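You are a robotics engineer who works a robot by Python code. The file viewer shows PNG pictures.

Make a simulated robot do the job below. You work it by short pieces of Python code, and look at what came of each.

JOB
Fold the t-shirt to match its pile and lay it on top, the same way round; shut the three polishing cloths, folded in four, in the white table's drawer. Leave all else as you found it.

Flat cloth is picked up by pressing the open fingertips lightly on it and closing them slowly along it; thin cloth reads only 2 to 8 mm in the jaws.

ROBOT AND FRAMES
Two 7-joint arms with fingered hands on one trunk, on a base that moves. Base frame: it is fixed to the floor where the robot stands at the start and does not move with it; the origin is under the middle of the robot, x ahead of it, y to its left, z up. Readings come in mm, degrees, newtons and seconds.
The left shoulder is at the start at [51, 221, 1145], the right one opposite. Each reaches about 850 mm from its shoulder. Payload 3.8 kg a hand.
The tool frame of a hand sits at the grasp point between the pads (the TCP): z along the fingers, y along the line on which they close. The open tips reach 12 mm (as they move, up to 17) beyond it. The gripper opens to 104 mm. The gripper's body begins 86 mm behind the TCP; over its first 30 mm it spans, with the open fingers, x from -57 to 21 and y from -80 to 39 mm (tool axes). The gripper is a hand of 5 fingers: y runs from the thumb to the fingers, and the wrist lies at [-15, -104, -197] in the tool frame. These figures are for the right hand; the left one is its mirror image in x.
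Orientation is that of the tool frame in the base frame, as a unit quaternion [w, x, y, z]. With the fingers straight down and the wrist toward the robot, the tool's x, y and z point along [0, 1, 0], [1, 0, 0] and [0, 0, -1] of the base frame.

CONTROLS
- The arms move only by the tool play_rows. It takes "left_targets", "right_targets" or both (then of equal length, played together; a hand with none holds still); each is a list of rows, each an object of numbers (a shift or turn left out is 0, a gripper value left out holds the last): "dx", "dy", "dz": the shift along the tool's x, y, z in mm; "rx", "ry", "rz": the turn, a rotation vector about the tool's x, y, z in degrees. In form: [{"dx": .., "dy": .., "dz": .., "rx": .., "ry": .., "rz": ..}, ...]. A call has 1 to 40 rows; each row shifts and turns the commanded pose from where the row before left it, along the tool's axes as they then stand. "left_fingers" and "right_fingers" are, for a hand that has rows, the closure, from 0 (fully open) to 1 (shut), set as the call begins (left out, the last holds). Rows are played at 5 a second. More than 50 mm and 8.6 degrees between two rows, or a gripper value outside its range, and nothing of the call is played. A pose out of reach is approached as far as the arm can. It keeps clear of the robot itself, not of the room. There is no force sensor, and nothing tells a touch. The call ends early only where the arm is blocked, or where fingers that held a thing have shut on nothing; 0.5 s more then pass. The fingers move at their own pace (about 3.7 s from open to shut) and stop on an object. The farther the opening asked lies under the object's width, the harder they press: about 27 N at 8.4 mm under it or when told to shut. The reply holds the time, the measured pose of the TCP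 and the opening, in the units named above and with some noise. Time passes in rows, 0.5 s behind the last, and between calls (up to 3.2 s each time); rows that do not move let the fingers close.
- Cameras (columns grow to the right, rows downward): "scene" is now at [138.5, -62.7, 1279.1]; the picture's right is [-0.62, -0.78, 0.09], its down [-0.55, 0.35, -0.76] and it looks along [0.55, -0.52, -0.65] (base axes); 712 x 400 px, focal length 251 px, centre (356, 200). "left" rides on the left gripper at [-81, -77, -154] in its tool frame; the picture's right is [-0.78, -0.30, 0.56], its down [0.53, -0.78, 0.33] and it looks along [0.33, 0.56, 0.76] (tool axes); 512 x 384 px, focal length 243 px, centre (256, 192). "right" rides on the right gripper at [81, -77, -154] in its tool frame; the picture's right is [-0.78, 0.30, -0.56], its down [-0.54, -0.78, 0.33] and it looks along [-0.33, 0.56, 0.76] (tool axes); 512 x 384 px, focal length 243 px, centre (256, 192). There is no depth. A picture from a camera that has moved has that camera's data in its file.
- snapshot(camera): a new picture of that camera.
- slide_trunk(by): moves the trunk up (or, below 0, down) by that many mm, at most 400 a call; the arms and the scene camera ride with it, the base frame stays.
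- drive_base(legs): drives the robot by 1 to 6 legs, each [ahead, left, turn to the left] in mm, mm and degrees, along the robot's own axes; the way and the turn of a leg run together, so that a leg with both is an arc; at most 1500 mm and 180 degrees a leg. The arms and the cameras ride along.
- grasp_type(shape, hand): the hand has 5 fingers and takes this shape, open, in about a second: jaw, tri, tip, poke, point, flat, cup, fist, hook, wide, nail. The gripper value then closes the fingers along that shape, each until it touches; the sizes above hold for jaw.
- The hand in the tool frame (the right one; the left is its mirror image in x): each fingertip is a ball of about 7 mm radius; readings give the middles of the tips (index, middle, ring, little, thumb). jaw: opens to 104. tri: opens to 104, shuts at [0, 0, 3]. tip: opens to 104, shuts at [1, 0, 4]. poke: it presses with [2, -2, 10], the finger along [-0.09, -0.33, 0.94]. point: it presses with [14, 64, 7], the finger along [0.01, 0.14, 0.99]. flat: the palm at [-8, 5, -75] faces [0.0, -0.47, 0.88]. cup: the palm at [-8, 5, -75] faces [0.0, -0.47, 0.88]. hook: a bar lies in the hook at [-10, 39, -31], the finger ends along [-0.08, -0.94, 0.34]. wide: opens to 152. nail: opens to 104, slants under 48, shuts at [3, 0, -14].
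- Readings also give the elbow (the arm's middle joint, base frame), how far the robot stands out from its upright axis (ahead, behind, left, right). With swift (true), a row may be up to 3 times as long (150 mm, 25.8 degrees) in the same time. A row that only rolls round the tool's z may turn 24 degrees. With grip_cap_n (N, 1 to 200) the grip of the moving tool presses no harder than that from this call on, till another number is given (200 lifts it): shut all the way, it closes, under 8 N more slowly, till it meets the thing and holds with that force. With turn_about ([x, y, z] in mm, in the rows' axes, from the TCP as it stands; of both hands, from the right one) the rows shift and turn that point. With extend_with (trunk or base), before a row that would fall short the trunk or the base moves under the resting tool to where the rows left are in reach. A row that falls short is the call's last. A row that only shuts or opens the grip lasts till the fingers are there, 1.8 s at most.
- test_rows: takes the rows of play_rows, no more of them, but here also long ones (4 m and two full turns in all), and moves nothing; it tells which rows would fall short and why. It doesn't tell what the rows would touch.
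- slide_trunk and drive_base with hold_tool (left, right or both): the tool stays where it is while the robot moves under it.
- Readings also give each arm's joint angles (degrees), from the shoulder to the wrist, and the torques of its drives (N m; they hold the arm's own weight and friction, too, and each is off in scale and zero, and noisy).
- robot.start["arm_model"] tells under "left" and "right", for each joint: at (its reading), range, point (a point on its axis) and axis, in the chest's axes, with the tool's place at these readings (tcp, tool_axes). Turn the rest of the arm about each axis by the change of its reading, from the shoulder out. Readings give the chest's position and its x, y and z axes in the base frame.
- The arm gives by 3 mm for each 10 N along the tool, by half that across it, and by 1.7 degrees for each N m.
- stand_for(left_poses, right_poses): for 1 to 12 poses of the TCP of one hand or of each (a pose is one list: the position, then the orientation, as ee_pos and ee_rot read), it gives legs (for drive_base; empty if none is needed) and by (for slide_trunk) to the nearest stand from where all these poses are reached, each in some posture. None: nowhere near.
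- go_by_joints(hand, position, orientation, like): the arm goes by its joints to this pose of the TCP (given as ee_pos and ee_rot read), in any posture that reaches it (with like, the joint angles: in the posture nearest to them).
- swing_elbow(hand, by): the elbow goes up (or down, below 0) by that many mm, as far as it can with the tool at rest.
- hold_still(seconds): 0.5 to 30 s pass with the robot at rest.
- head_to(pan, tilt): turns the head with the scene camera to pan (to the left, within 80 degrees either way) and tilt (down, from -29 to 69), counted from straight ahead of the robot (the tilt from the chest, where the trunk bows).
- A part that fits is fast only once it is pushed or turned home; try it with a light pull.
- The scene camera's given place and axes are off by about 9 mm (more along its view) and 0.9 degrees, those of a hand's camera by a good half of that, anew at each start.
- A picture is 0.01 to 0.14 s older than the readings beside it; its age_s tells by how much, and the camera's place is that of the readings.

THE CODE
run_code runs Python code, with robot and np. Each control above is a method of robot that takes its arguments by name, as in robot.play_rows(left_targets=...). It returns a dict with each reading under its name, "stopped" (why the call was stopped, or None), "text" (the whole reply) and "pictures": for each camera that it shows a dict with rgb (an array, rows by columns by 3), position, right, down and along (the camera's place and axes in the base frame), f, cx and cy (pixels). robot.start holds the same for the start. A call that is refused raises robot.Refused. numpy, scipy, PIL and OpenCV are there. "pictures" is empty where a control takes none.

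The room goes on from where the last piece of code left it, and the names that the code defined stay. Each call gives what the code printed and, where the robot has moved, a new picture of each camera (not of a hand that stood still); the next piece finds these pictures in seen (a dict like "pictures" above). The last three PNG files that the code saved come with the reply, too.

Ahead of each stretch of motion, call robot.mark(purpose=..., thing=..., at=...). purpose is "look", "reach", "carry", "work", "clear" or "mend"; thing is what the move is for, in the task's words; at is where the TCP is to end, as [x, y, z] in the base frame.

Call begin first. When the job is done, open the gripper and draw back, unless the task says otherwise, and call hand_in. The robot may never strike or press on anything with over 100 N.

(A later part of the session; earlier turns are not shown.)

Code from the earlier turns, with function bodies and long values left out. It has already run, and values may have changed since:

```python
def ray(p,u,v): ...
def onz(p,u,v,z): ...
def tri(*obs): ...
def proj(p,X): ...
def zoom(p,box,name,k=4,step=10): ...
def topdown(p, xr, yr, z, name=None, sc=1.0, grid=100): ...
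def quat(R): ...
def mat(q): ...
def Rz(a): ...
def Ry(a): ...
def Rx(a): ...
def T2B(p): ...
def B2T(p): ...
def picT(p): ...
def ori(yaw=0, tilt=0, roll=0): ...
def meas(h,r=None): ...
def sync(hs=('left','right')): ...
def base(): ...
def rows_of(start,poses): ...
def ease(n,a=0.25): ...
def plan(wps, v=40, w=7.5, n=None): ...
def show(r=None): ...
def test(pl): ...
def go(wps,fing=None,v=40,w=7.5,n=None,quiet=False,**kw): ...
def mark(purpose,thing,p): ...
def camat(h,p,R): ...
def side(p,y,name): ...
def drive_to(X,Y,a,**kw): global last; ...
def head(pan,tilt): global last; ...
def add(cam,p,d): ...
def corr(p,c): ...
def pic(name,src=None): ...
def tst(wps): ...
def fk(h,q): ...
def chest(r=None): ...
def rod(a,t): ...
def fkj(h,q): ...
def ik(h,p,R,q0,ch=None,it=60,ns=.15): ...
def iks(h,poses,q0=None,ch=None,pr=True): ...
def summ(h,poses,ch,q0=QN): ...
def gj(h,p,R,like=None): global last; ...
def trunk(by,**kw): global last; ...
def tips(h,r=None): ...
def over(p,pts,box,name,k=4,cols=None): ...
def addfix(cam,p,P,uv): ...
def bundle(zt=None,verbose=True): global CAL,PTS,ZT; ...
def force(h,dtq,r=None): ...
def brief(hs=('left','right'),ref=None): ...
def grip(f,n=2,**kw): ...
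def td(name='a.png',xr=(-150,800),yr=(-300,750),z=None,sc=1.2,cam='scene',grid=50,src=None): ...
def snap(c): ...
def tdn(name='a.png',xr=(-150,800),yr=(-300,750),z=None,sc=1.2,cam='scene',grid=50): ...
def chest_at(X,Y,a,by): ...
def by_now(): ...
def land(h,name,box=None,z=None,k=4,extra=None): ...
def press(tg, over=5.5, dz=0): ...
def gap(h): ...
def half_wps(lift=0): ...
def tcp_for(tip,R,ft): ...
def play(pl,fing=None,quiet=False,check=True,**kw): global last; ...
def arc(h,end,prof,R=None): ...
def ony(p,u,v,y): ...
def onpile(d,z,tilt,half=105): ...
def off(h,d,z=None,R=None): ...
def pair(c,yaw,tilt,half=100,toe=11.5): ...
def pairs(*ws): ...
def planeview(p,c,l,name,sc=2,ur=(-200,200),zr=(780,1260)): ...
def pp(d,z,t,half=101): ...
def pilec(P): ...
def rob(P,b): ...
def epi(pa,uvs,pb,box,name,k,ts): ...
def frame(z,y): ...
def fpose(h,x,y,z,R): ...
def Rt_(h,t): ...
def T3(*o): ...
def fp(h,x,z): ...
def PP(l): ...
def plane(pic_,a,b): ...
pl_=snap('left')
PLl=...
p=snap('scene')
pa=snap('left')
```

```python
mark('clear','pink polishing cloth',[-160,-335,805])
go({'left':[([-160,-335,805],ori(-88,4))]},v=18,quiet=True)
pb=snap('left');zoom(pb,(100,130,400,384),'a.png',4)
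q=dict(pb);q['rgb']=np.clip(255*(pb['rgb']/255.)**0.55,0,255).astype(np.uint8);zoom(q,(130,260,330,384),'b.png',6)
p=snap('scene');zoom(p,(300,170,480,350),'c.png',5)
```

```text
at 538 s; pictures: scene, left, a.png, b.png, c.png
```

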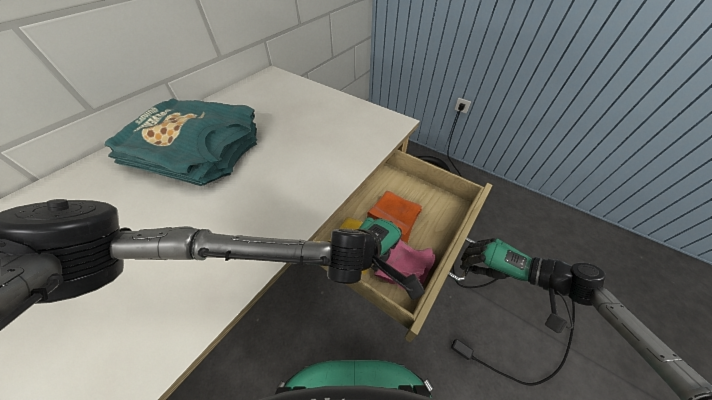

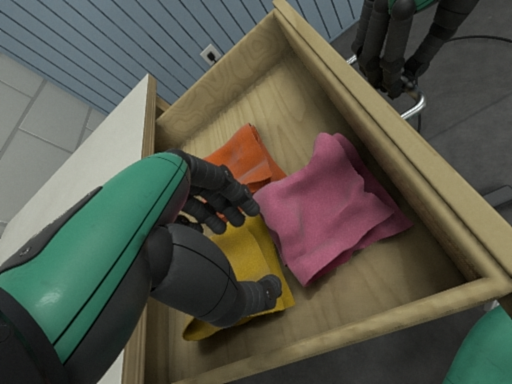

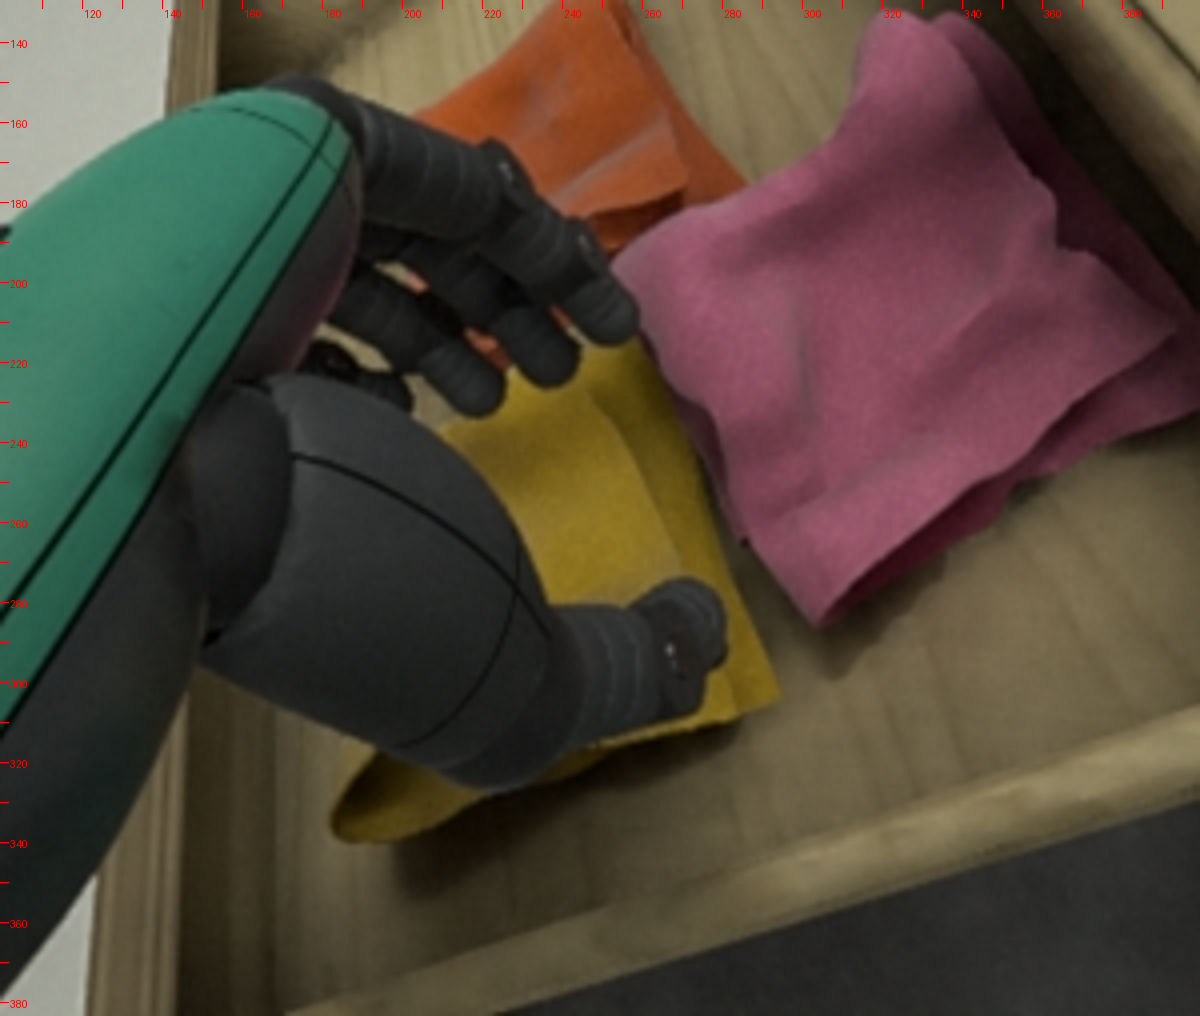

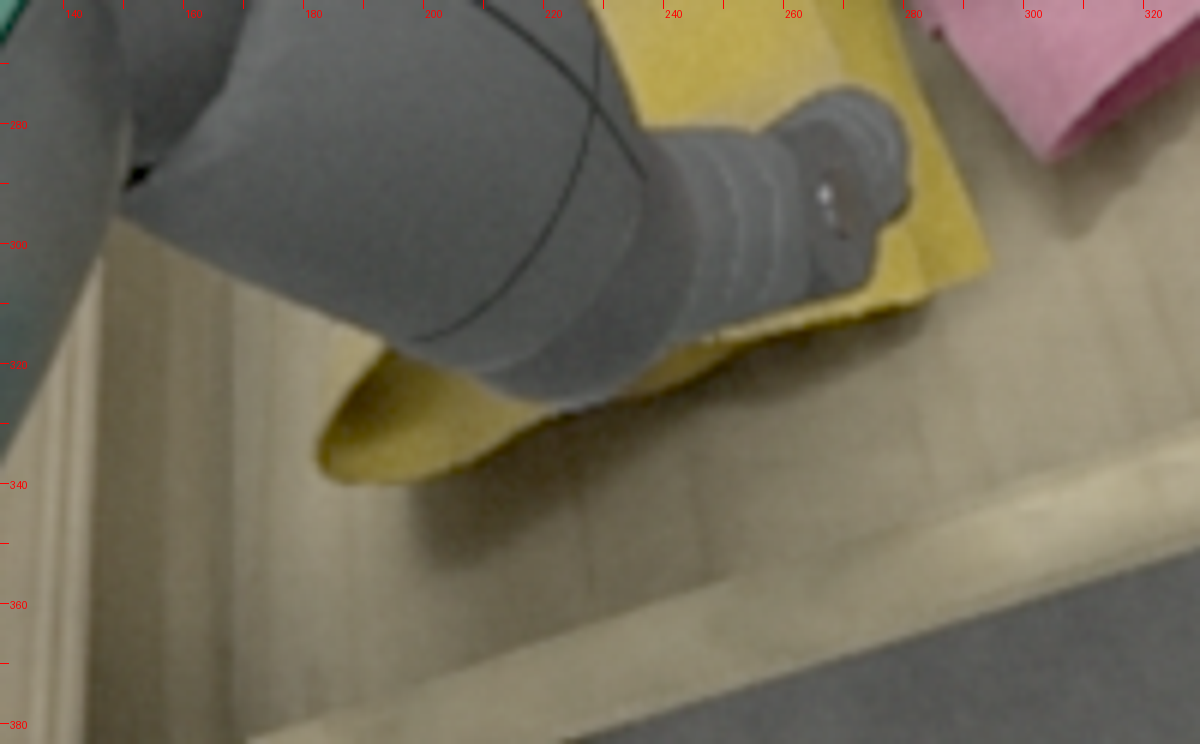

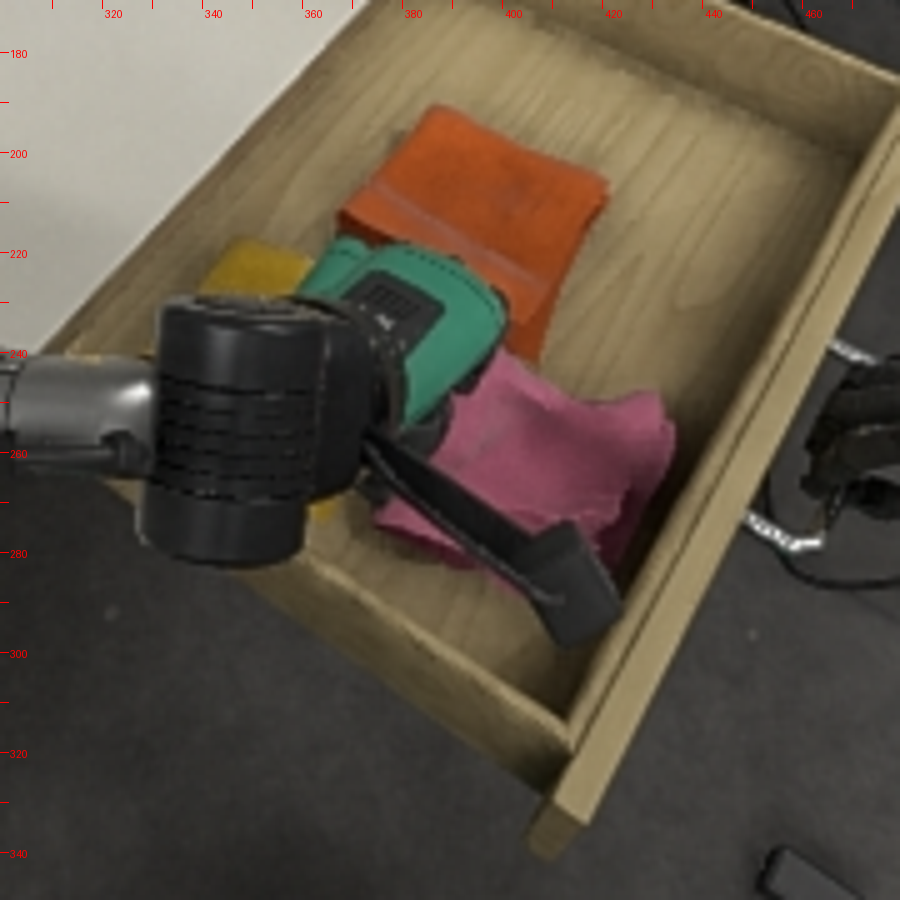

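```python
print('pink spine corner',tri((pb,323,133),(pa,297,185),(p,430,248)))
print('pink inner spine corner',tri((pb,337,133),(pa,315,186),(p,434,255)))
print('pink upper loop end',tri((pb,304,286),(p,375,273)))
print('pink top corner',tri((pb,394,211),(pa,392,298)))
print('pink 2nd corner',tri((pb,412,226),(pa,420,320)))
print('pink spine far corner',tri((pb,253,195),(p,399,239.5)))
for z in (703,712,720): print('pink lower loop end',z,onz(pb,285,265,z).round())
print('yellow loop',tri((pb,182,336),(snap_y:=p,327,243)))
topdown(pb,(-290,30),(-520,-260),715,'b.png',3,20)
```

```text
pink spine corner (array([-240.3, -446.7,  743.9]), [2.9, 0.8, 2.2])
pink inner spine corner (array([-254.2, -433.7,  745.8]), [1.0, 1.1, 0.7])
pink upper loop end (array([-157.8, -311.6,  736.1]), [2.0, 2.0])
pink top corner (array([-257.7, -344.9,  710.9]), [0.3, 0.3])
pink 2nd corner (array([-264.2, -329.3,  698.1]), [0.6, 0.6])
pink spine far corner (array([-166.5, -390.1,  793.7]), [5.6, 5.6])
pink lower loop end 703 [-133. -347.  703.]
pink lower loop end 712 [-137. -344.  712.]
pink lower loop end 720 [-140. -341.  720.]
yellow loop (array([ -14.7, -307.4,  750.4]), [2.0, 2.0])
at 538 s; pictures: b.png
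```

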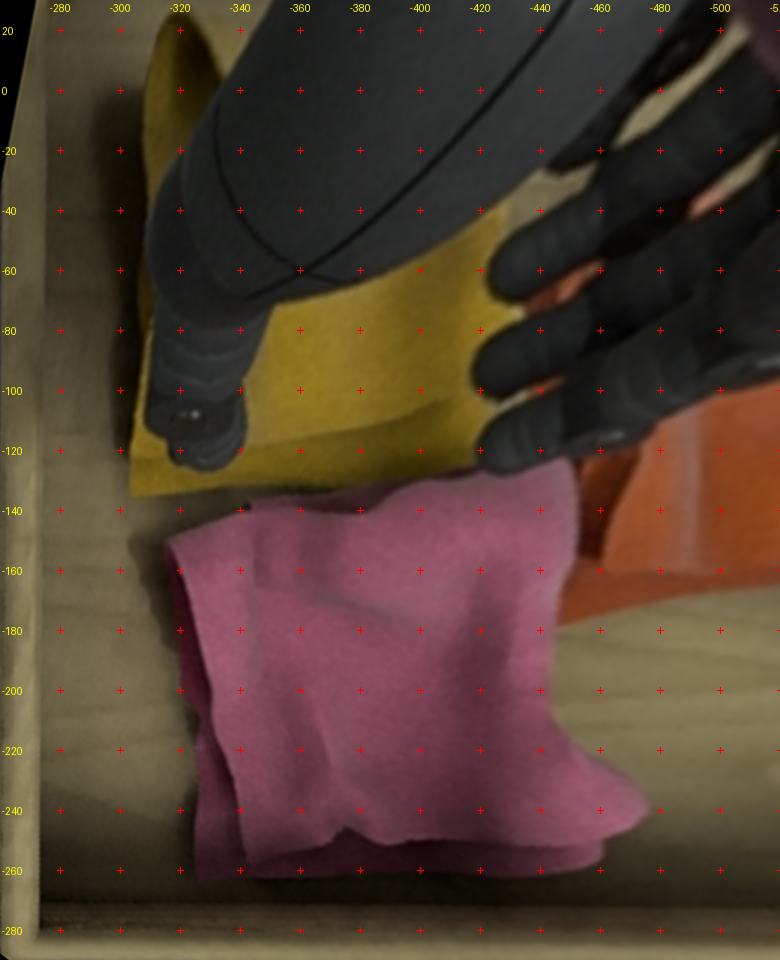

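```python
def br(pp,g=0.6):
    q=dict(pp);q['rgb']=np.clip(255*(pp['rgb']/255.)**g,0,255).astype(np.uint8);return q
zoom(br(pb),(240,120,430,300),'a.png',6);zoom(br(pa),(215,170,435,384),'b.png',5)
print('notch',tri((pb,363.5,191),(pa,353,264)))
print('notch2',tri((pb,362,178),(pa,352,248)))
```

```text
notch (array([-245.4, -375.2,  714.9]), [0.1, 0.1])
notch2 (array([-251.3, -384.1,  722.6]), [0.7, 0.7])
at 538 s; pictures: a.png, b.png
```

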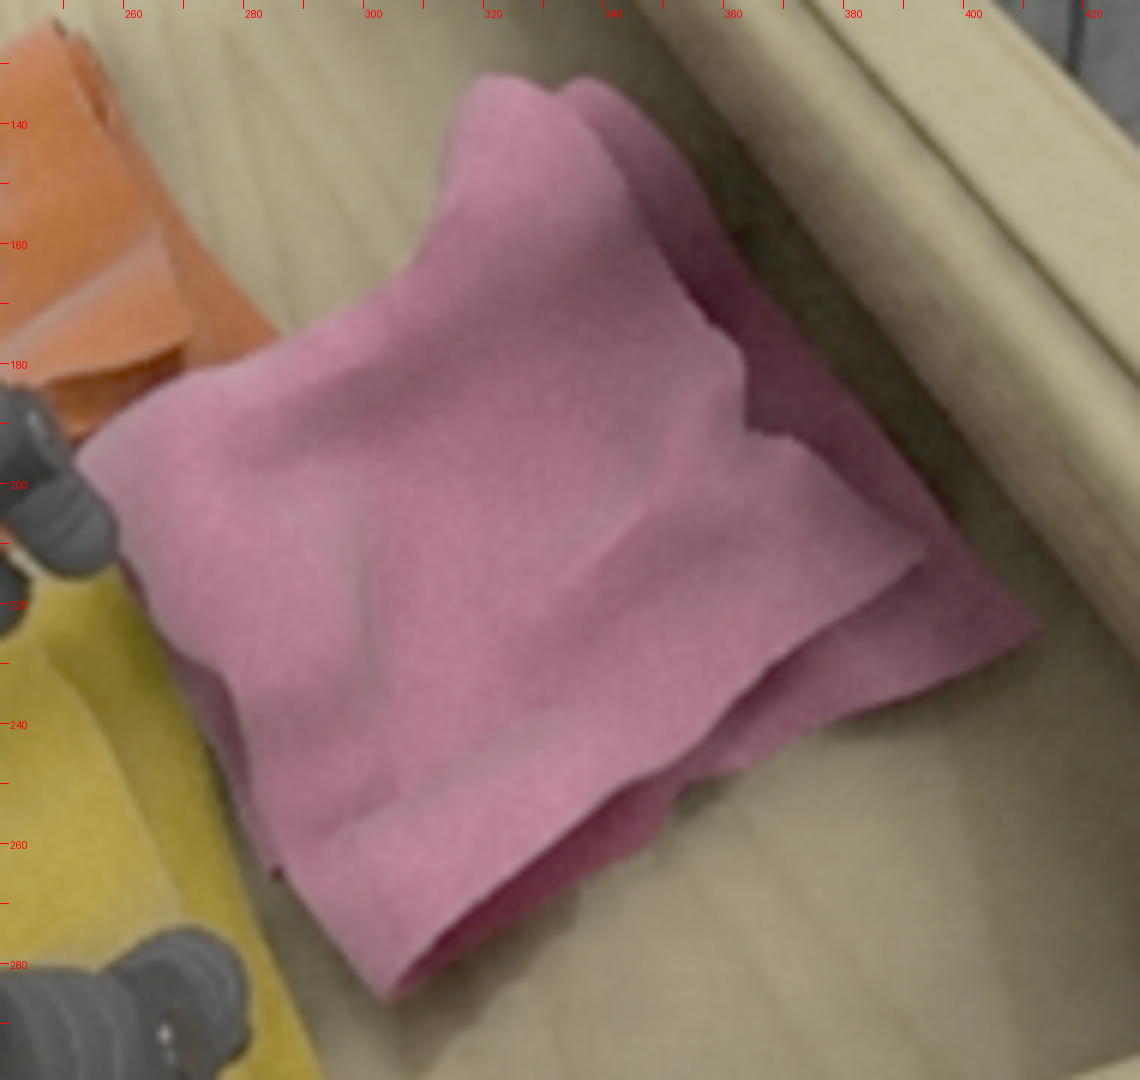

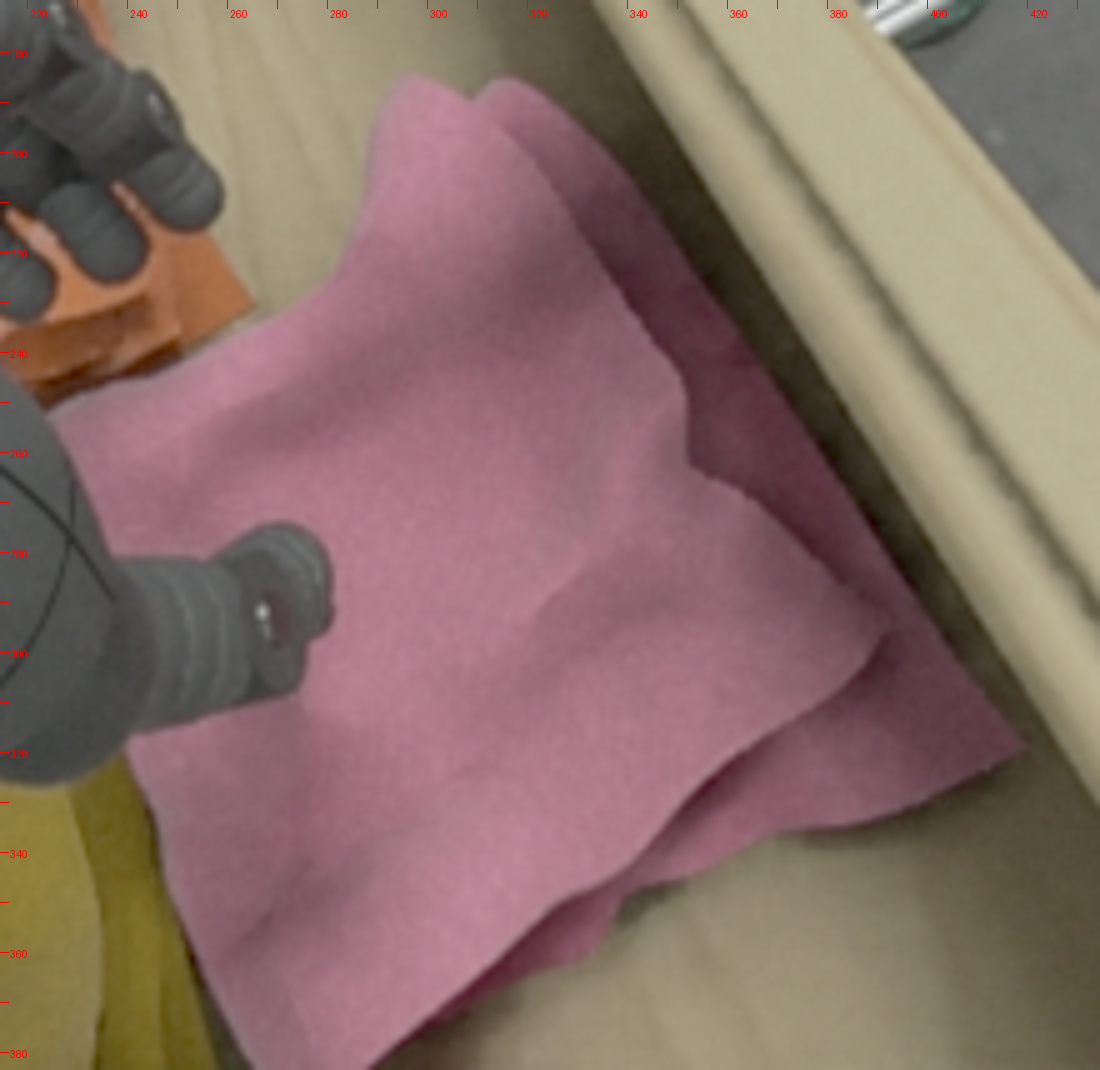

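```python
from scipy.ndimage import map_coordinates
def edge(pp,v,u0,u1):
    im=pp['rgb'].astype(float);s=im[...,0]-im[...,1]
    us=np.arange(u0,u1,0.1);a=map_coordinates(s,[np.full_like(us,v),us],order=1)
    hi=a[:15].mean();lo=a[-15:].mean();i=np.where(a>(hi+lo)/2)[0][-1];return us[i]
ea=[(edge(pa,v,u-6,u+6),v) for u,v in ((337,201),(343,211),(349,221),(357,231),(364,241),(372,251),(379,261),(386,271),(392,281),(399,291),(405,301),(412,311))]
eb=[(edge(pb,v,u-6,u+6),v) for u,v in ((349,141),(356,151),(362,161),(370,171),(379,181),(388,191),(396,201),(403,211),(410,220))]
ea=np.array(ea);vv=np.arange(201,311,0.5);uu=np.interp(vv,ea[:,1],ea[:,0])
for u,v in eb:
    best=min(((tri((pb,u,v),(pa,a,b))) for a,b in zip(uu,vv)),key=lambda r:r[1][0])
    print(round(u,1),v,best)
print(p['position'],pa['position'],pb['position'])
```

```text
348.7 141 (array([-260.5, -414.3,  744.7]), [2.0, 2.0])
356.6 151 (array([-261.1, -414.5,  725.2]), [0.1, 0.1])
362.2 161 (array([-260.8, -409.2,  711.4]), [0.0, 0.0])
369.4 171 (array([-261.2, -397.3,  705.6]), [0.0, 0.0])
377.3 181 (array([-261.9, -384. ,  702.8]), [0.0, 0.0])
386.1 191 (array([-262.9, -368.1,  706. ]), [0.0, 0.0])
393.8 201 (array([-263.2, -355.6,  705.5]), [0.0, 0.0])
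401.0 211 (array([-263.4, -345.1,  702.1]), [0.0, 0.0])
409.6 220 (array([-264.6, -334.9,  700.4]), [0.4, 0.4])
[-257.3  -90.6 1327.2] [-279.1 -315.1  913. ] [-244.4 -253.2  952.5]
at 538 s; pictures: none, as the robot has not moved
```

```python
sa=np.array([(226,251),(237,246),(250,241),(262,235),(273,230),(282,224),(287,213),(289,200),(292,189),(297,185)],float)
t=np.linspace(0,len(sa)-1,400);SA=np.c_[np.interp(t,range(len(sa)),sa[:,0]),np.interp(t,range(len(sa)),sa[:,1])]
for u,v in ((253,195),(260,187),(270,182),(280,179),(290,175),(300,169),(308,163),(313,152),(315,141)):
    print((u,v),min((tri((pb,u,v),(pa,a,b)) for a,b in SA),key=lambda r:r[1][0]))
print('rise foot',tri((pb,320,185),(pa,300,247)))
```

```text
(253, 195) (array([-124.1, -450. ,  711.9]), [1.5, 1.5])
(260, 187) (array([-154.5, -423.4,  750.7]), [0.6, 0.6])
(270, 182) (array([-169.6, -418.2,  755.4]), [0.0, 0.0])
(280, 179) (array([-178.8, -421.1,  746.9]), [0.0, 0.0])
(290, 175) (array([-188.7, -425.6,  737.6]), [0.0, 0.0])
(300, 169) (array([-203. , -420.9,  742.9]), [0.0, 0.0])
(308, 163) (array([-214.1, -419.2,  746.3]), [0.0, 0.0])
(313, 152) (array([-228.2, -393.5,  787.3]), [0.0, 0.0])
(315, 141) (array([-236.2, -372.9,  820.3]), [0.0, 0.0])
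rise foot (array([-209.7, -409.4,  712.5]), [0.1, 0.1])
at 538 s; pictures: none, as the robot has not moved
```

```python
sync(['left'])
def tipose(x,y,z,t,thumb=False):
    R=ori(-90,t);v=np.array([0,-30.5,3.]) if thumb else np.array([2.5,30.5,4.])
    return (np.array([x,y,z])-R@v,R)
mark('mend','pink polishing cloth',tipose(-210,-415,709,-10)[0])
go({'left':[tipose(-208,-445,770,-8),tipose(-212,-456,735,-10),tipose(-212,-456,709.5,-10)]},v=18,quiet=True);brief(['left']);print(tips('left'))
zoom(br(snap('left')),(180,150,440,384),'a.png',4)
go({'left':[tipose(-212,-417,709,-10)]},v=9,quiet=True);brief(['left'])
pc=snap('left');zoom(br(pc),(180,150,440,384),'b.png',4)
topdown(pc,(-290,-90),(-500,-260),712,'c.png',4,20)
```

```text
l [-214.1 -427.   718.9] err [ 0.4 -0.3  0.2] w 45.9 tq [13.42, -6.04, 6.42, 4.62, -0.37, 0.45, -0.07] tipz [4.1, 3.6, -0.3, -12.0, 2.9] 
[[-220.5 -457.   709.3]
 [-202.8 -455.7  710. ]
 [-185.3 -457.3  713.7]
 [-171.8 -461.3  724.8]
 [-214.  -395.1  721.7]]
l [-214.6 -387.8  718.1] err [-0.1 -0.1 -0.1] w 46.2 tq [13.08, -5.55, 7.17, 4.73, -0.38, 0.24, -0.13] tipz [4.1, 3.6, -0.3, -12.0, 2.9]
at 542 s; pictures: scene, left, a.png, b.png, c.png
```

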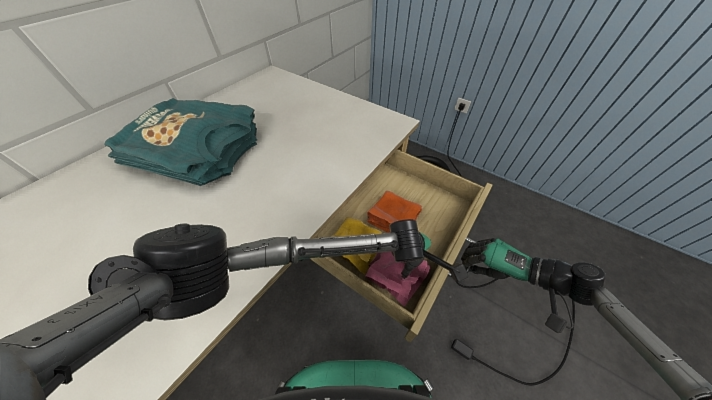

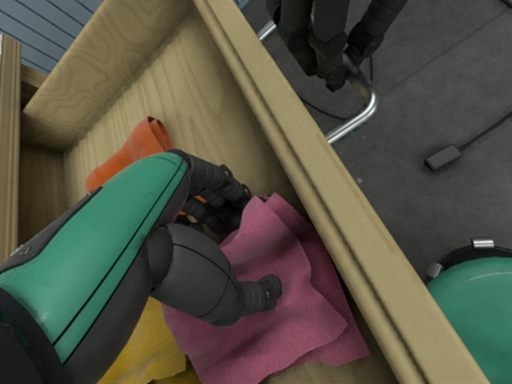

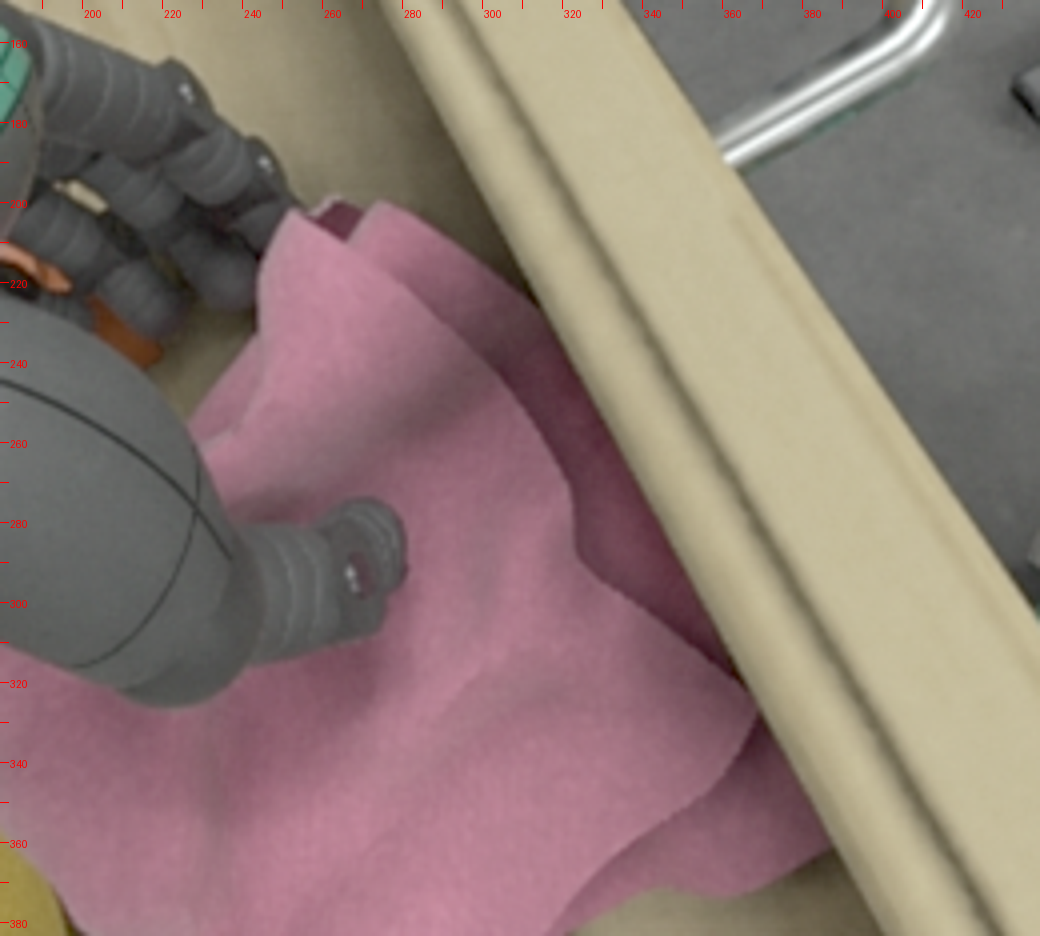

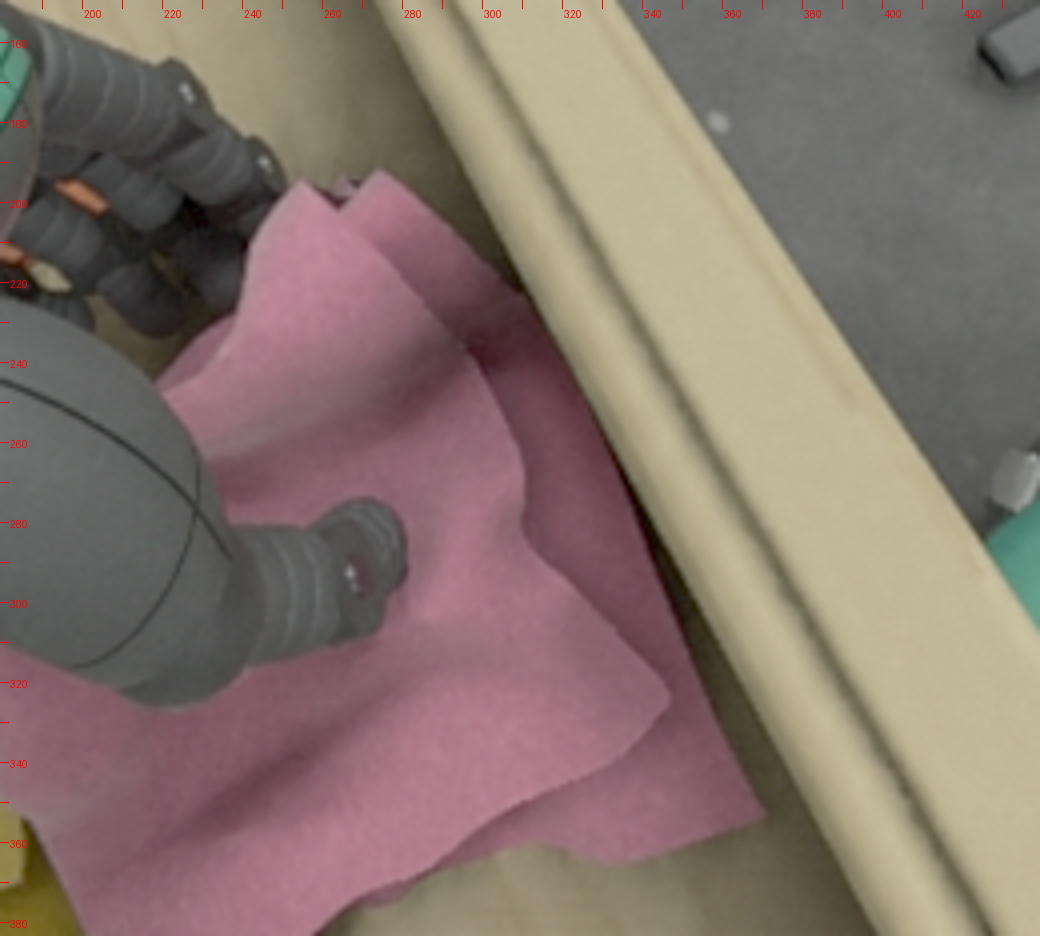

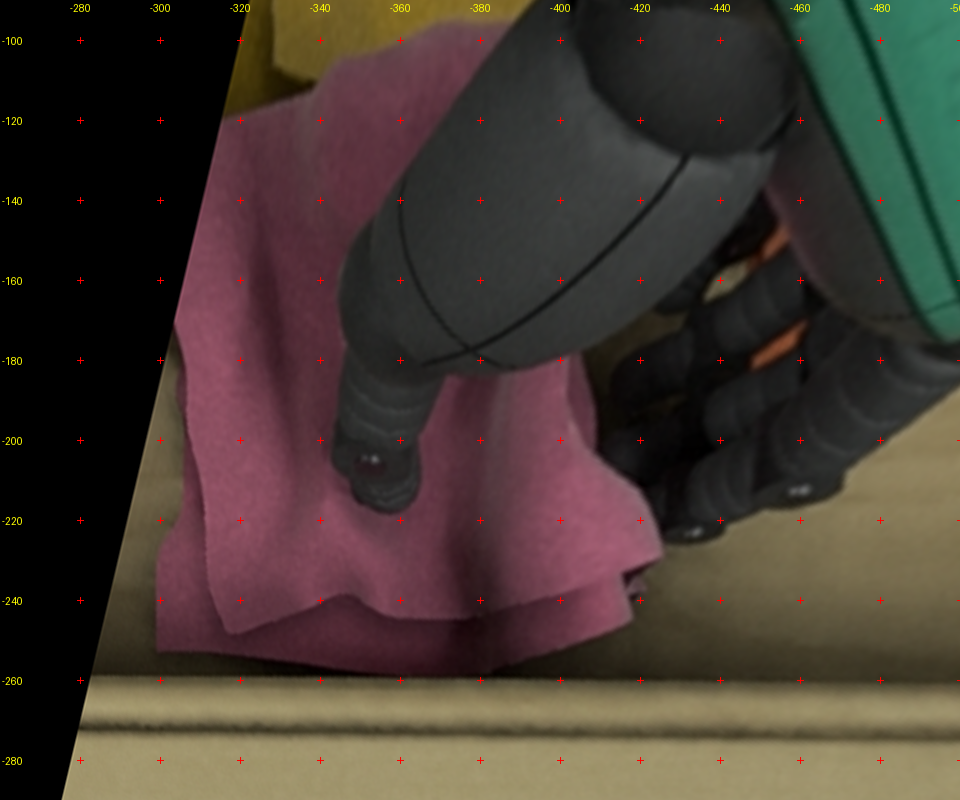

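```python
W=[tipose(-212,-370,729,-3,True),tipose(-210,-400,726,6,True),tipose(-210,-424,707,12,True)]
mark('mend','pink polishing cloth',W[-1][0])
go({'left':W},v=9,quiet=True);brief(['left']);print(tips('left'))
zoom(br(snap('left')),(180,150,440,384),'a.png',4)
go({'left':[tipose(-208,-424,735,10,True),tipose(-190,-345,790,4,True)]},v=16,quiet=True)
pd_=snap('left');zoom(br(pd_),(200,110,440,350),'b.png',4)
topdown(pd_,(-290,-90),(-500,-260),712,'c.png',4,20)
```

```text
l [-210.7 -453.4  719.3] err [-0.7 -0.2  3. ] w 46.6 tq [10.1, -4.84, 4.24, 2.67, -0.29, 0.12, -0.13] tipz [4.1, 3.6, -0.3, -12.0, 2.5] 
[[-217.2 -484.9  721.5]
 [-199.5 -483.4  721.8]
 [-182.  -483.6  725.8]
 [-168.5 -483.3  737.7]
 [-210.1 -422.5  710.4]]
at 548 s; pictures: scene, left, a.png, b.png, c.png
```

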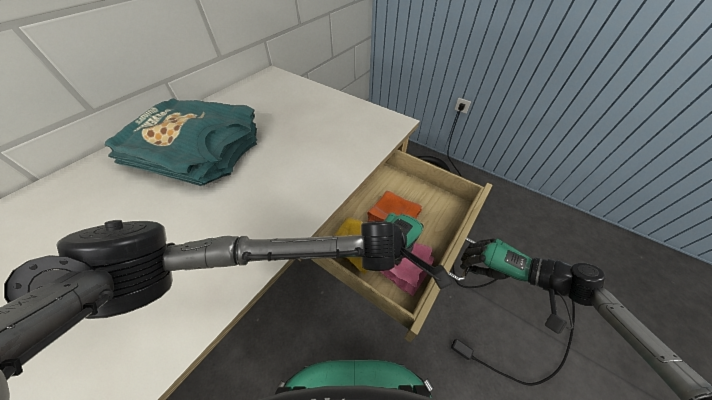

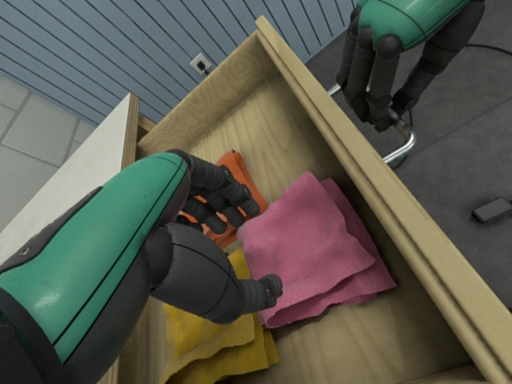

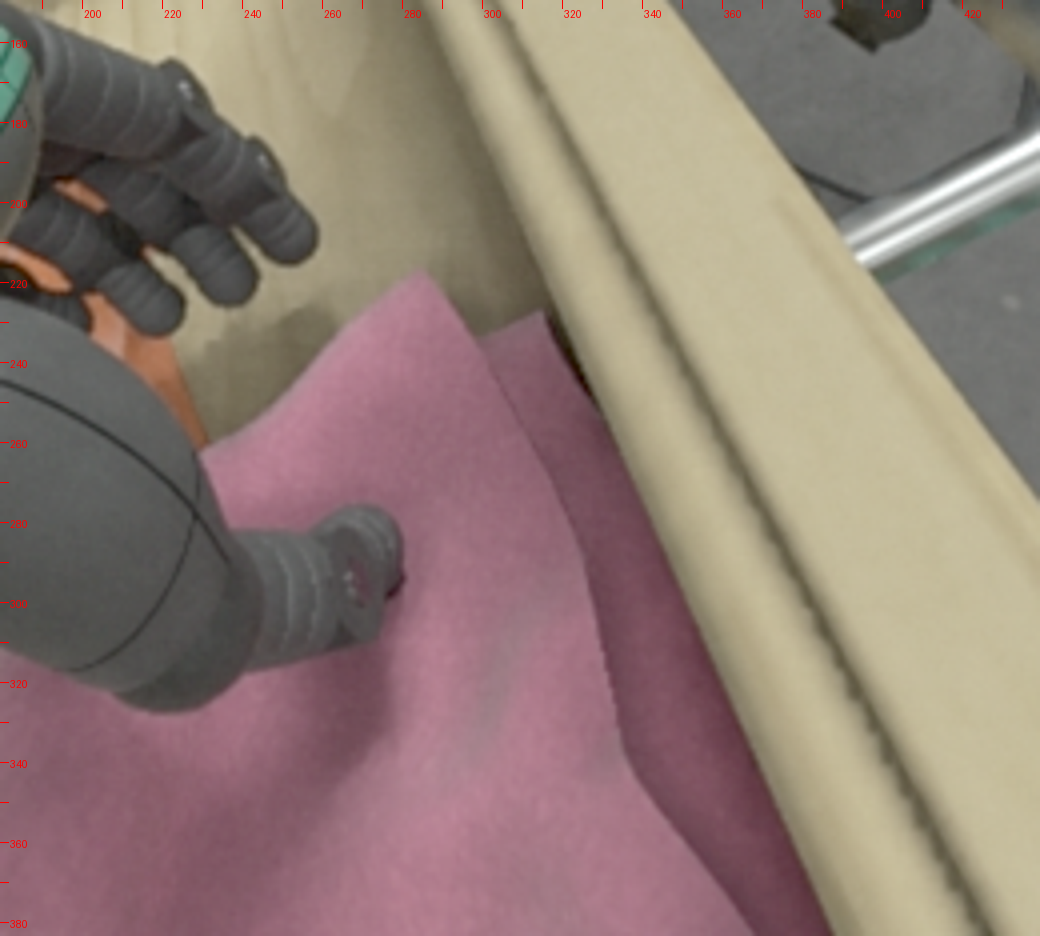

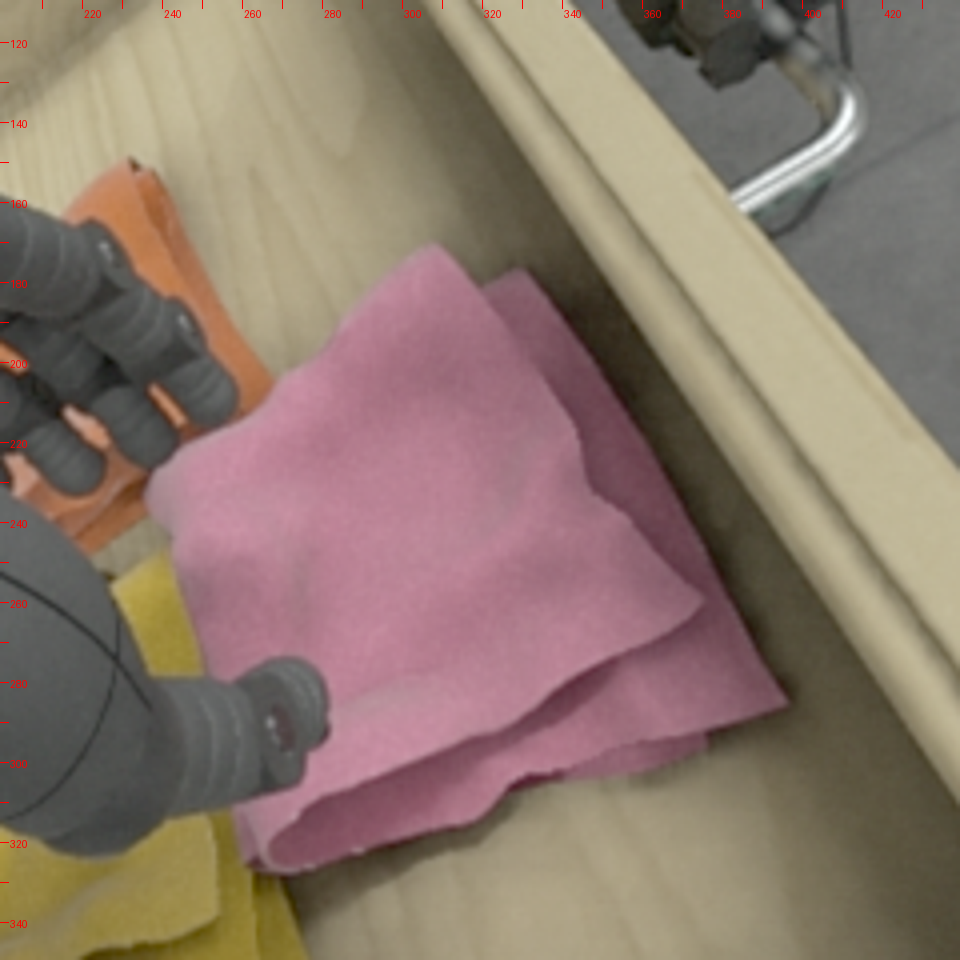

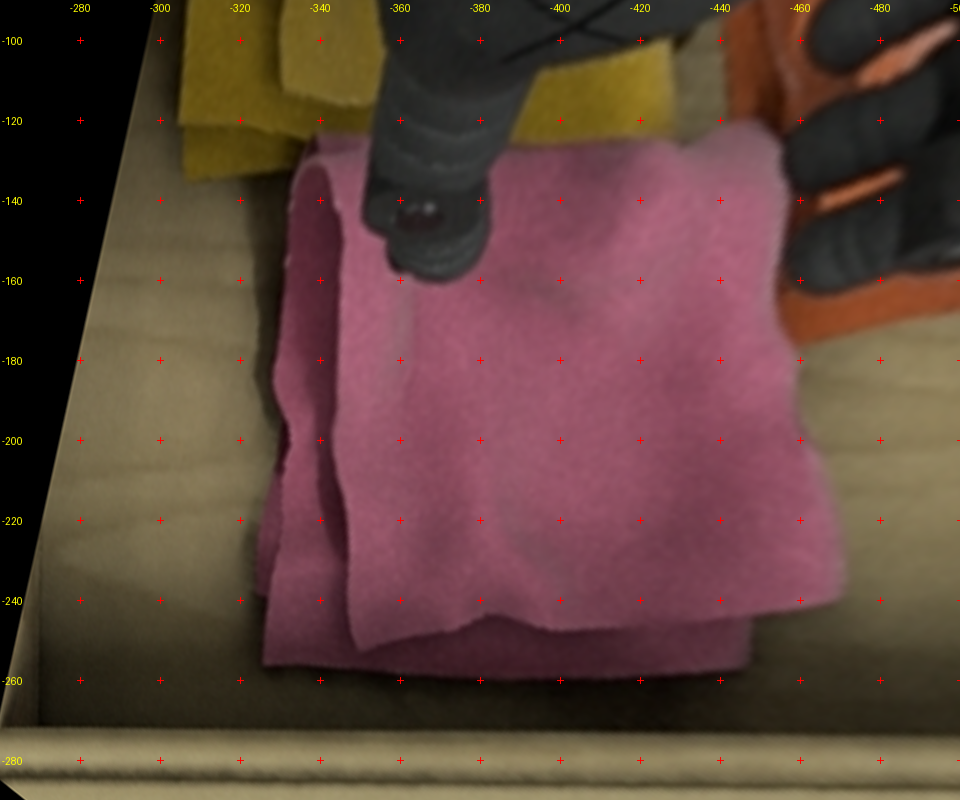

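```python
mark('clear','polishing cloths',[70,-250,930])
go({'left':[([-130,-318,850],ori(-90,6))]},v=20,quiet=True)
pe=snap('left');zoom(br(pe),(140,150,400,384),'a.png',4)
go({'left':[([-30,-300,905],ori(-90,4)),([75,-250,930],ori(-90,0))]},v=26,fing={'left':0.3},quiet=True)
pf=snap('left');zoom(br(pf),(280,0,512,260),'b.png',4)
p=snap('scene');zoom(br(p,0.75),(310,180,450,310),'c.png',7)
```

```text
at 552 s; pictures: scene, left, a.png, b.png, c.png
```

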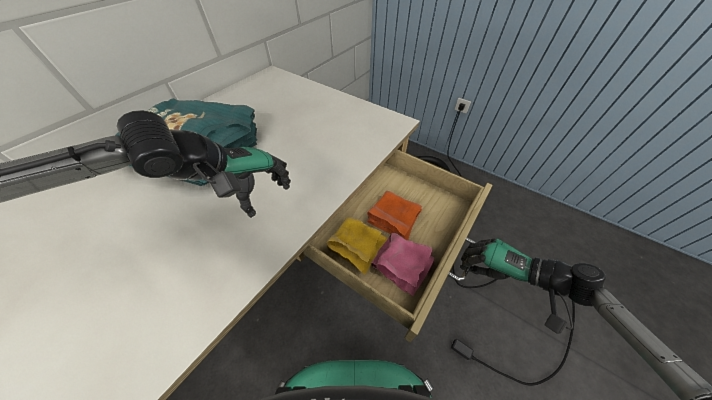

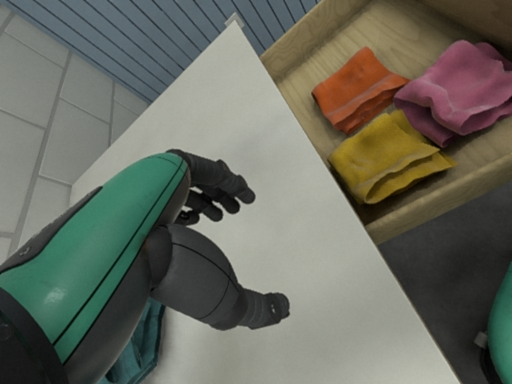

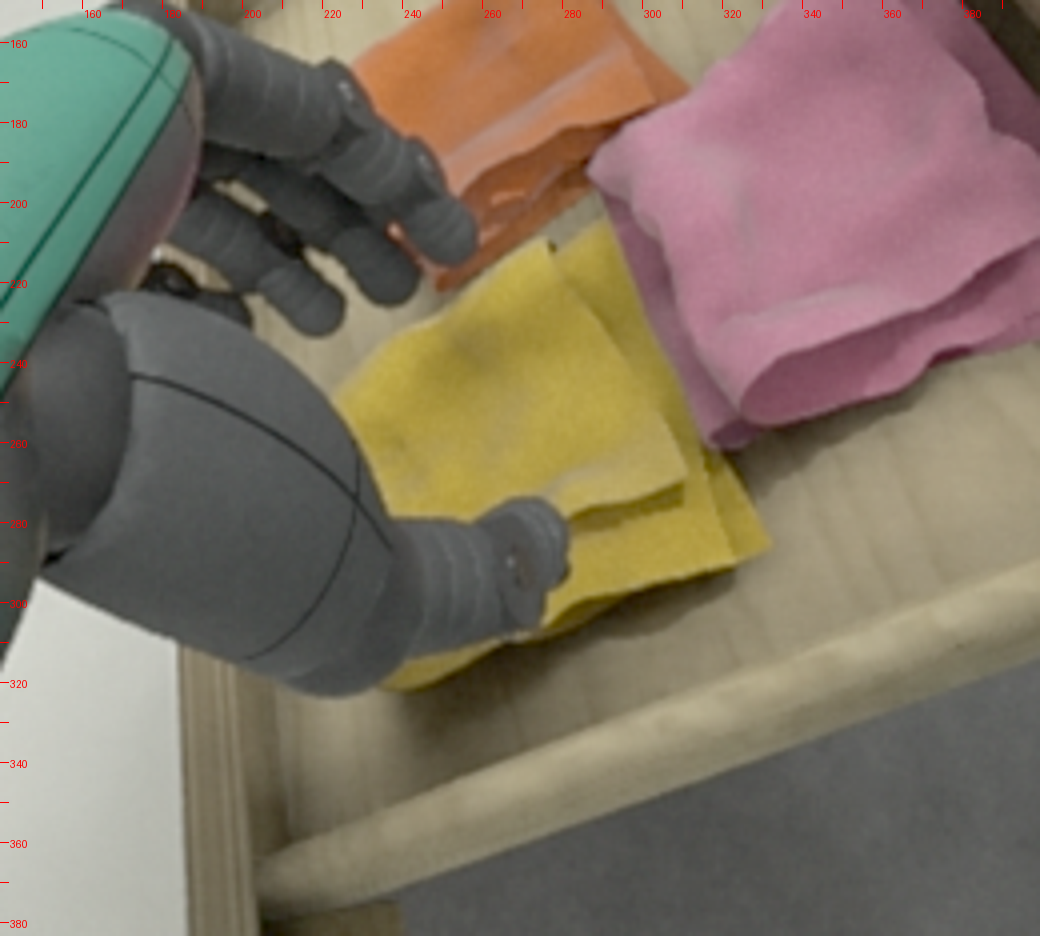

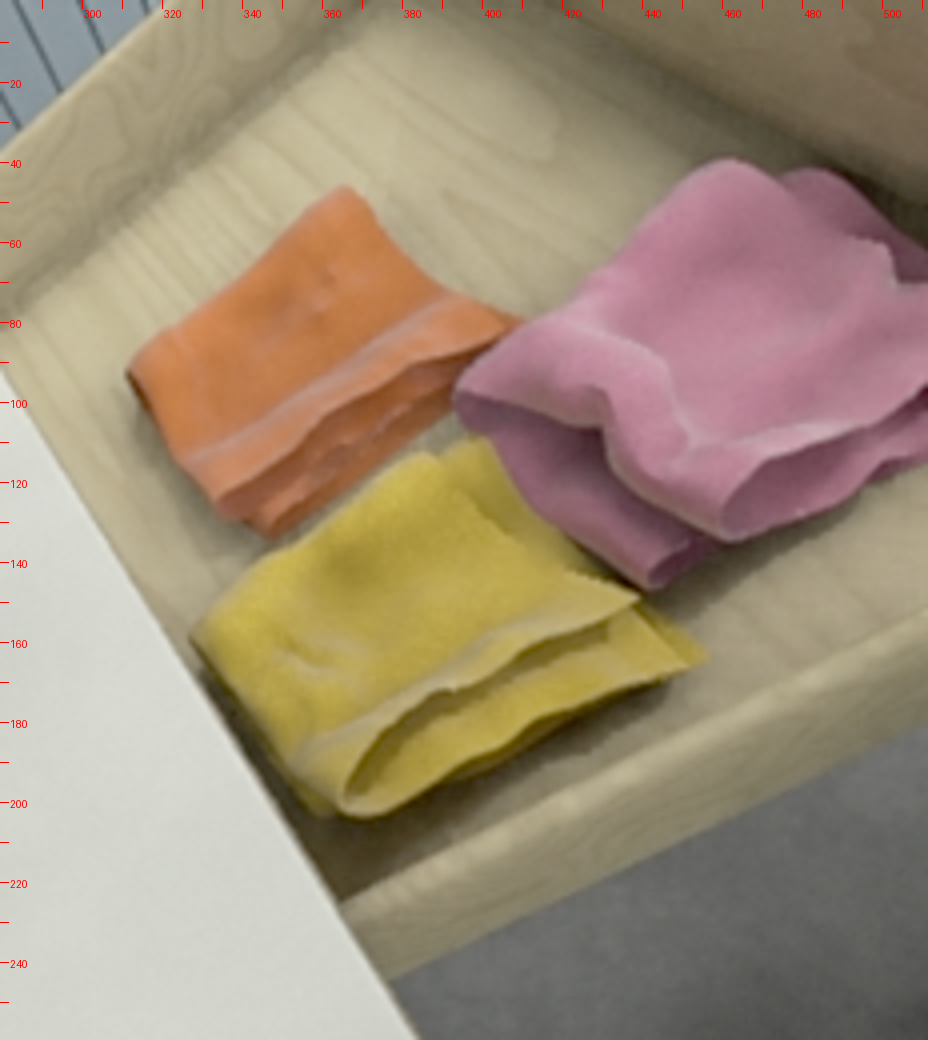

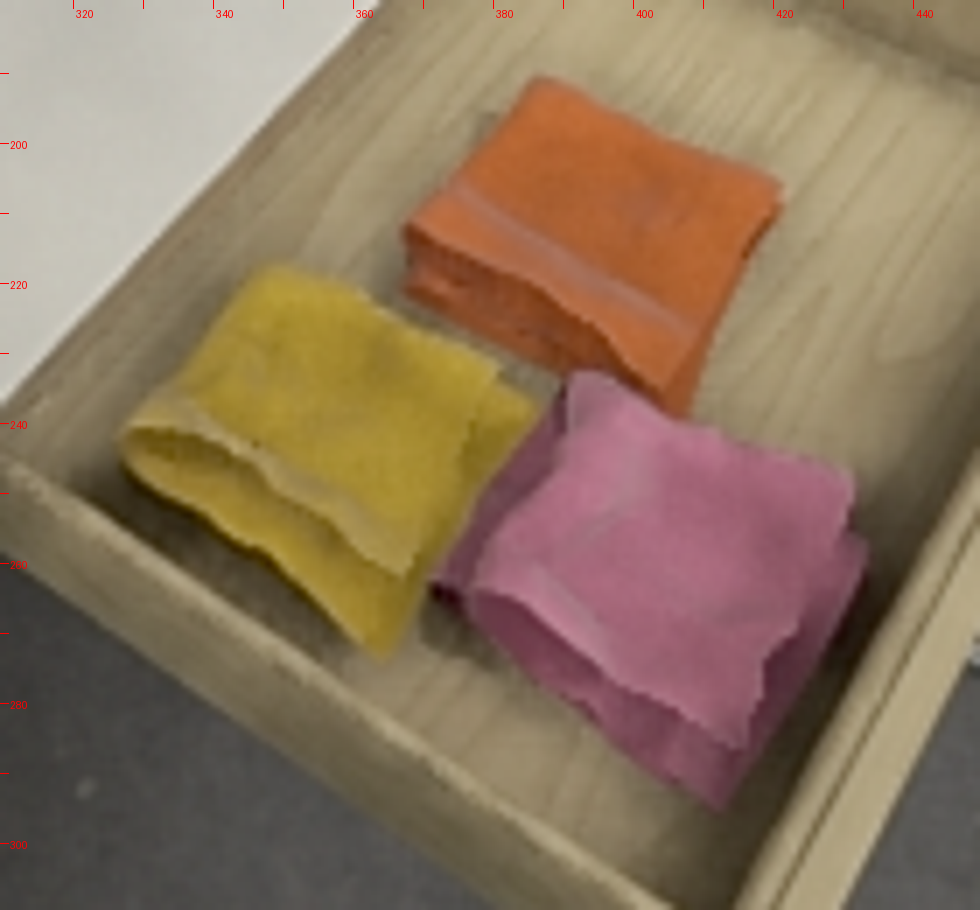

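```python
print('pink far spine corner',tri((pf,395,96),(p,391.5,233),(pe,287,190)))
print('pink upper loop',tri((pf,461,126),(p,377.5,265),(pe,325,250)))
print('pink loop top',tri((pf,469,116),(p,381,264),(pe,333,239)))
print('pink kink',tri((pf,430,104),(p,389,247),(pe,304,210)))
print('pink bump',tri((pf,425,80),(p,401,244),(pe,320,185)))
print('pink near spine',tri((pf,463,39),(p,431,247)))
print('pink lower loop',tri((pf,443,145),(p,371.5,262.5),(pe,319,260)))
print('yellow loop top',tri((pf,378,180),(p,333,240.5)),tri((pf,391,172),(p,342,243)))
print('yellow loop',tri((pf,366,199),(p,327,243)))
print('orange',tri((pf,334,124),(p,367.5,212)),tri((pf,368,98),(p,387,221)))
```

```text
pink far spine corner (array([-131.9, -441. ,  726.3]), [0.2, 1.2, 1.2])
pink upper loop (array([-150.6, -333.1,  741.5]), [1.2, 1.5, 1.1])
pink loop top (array([-161.3, -337. ,  747.8]), [0.5, 2.7, 2.6])
pink kink (array([-148.5, -389.3,  740.4]), [2.8, 2.6, 1.9])
pink bump (array([-172.3, -426.2,  726.1]), [6.7, 3.4, 6.7])
pink near spine (array([-239.4, -455.4,  732.4]), [2.8, 2.8])
pink lower loop (array([-131. , -337.2,  715. ]), [1.3, 2.6, 1.3])
yellow loop top (array([ -34.3, -310.2,  778.1]), [1.4, 1.4]) (array([ -52.9, -319.1,  766.1]), [1.5, 1.5])
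yellow loop (array([ -10.5, -310.9,  740. ]), [1.8, 1.8])
orange (array([ -37.6, -462.8,  727.2]), [1.7, 1.7]) (array([-102. , -464.9,  730.6]), [0.6, 0.6])
at 552 s; pictures: none, as the robot has not moved
```

```python
pr_=snap('right');zoom(br(pr_),(120,0,300,140),'a.png',6);print(pr_['position'])
pts=np.array([[X,Y,z] for X,Y in ((-40,-320),) for z in (720,740,760,778)]+[[10,Y,778] for Y in (-280,-320,-360,-400)])
print(proj(pr_,pts).round(1))
```

```text
[-472.6 -392.   820.5]
[[185.6  65.3]
 [192.3  54.2]
 [199.3  42.7]
 [205.8  31.8]
 [191.2  14.1]
 [211.6  33. ]
 [230.8  50.7]
 [248.8  67.3]]
at 552 s; pictures: a.png
```

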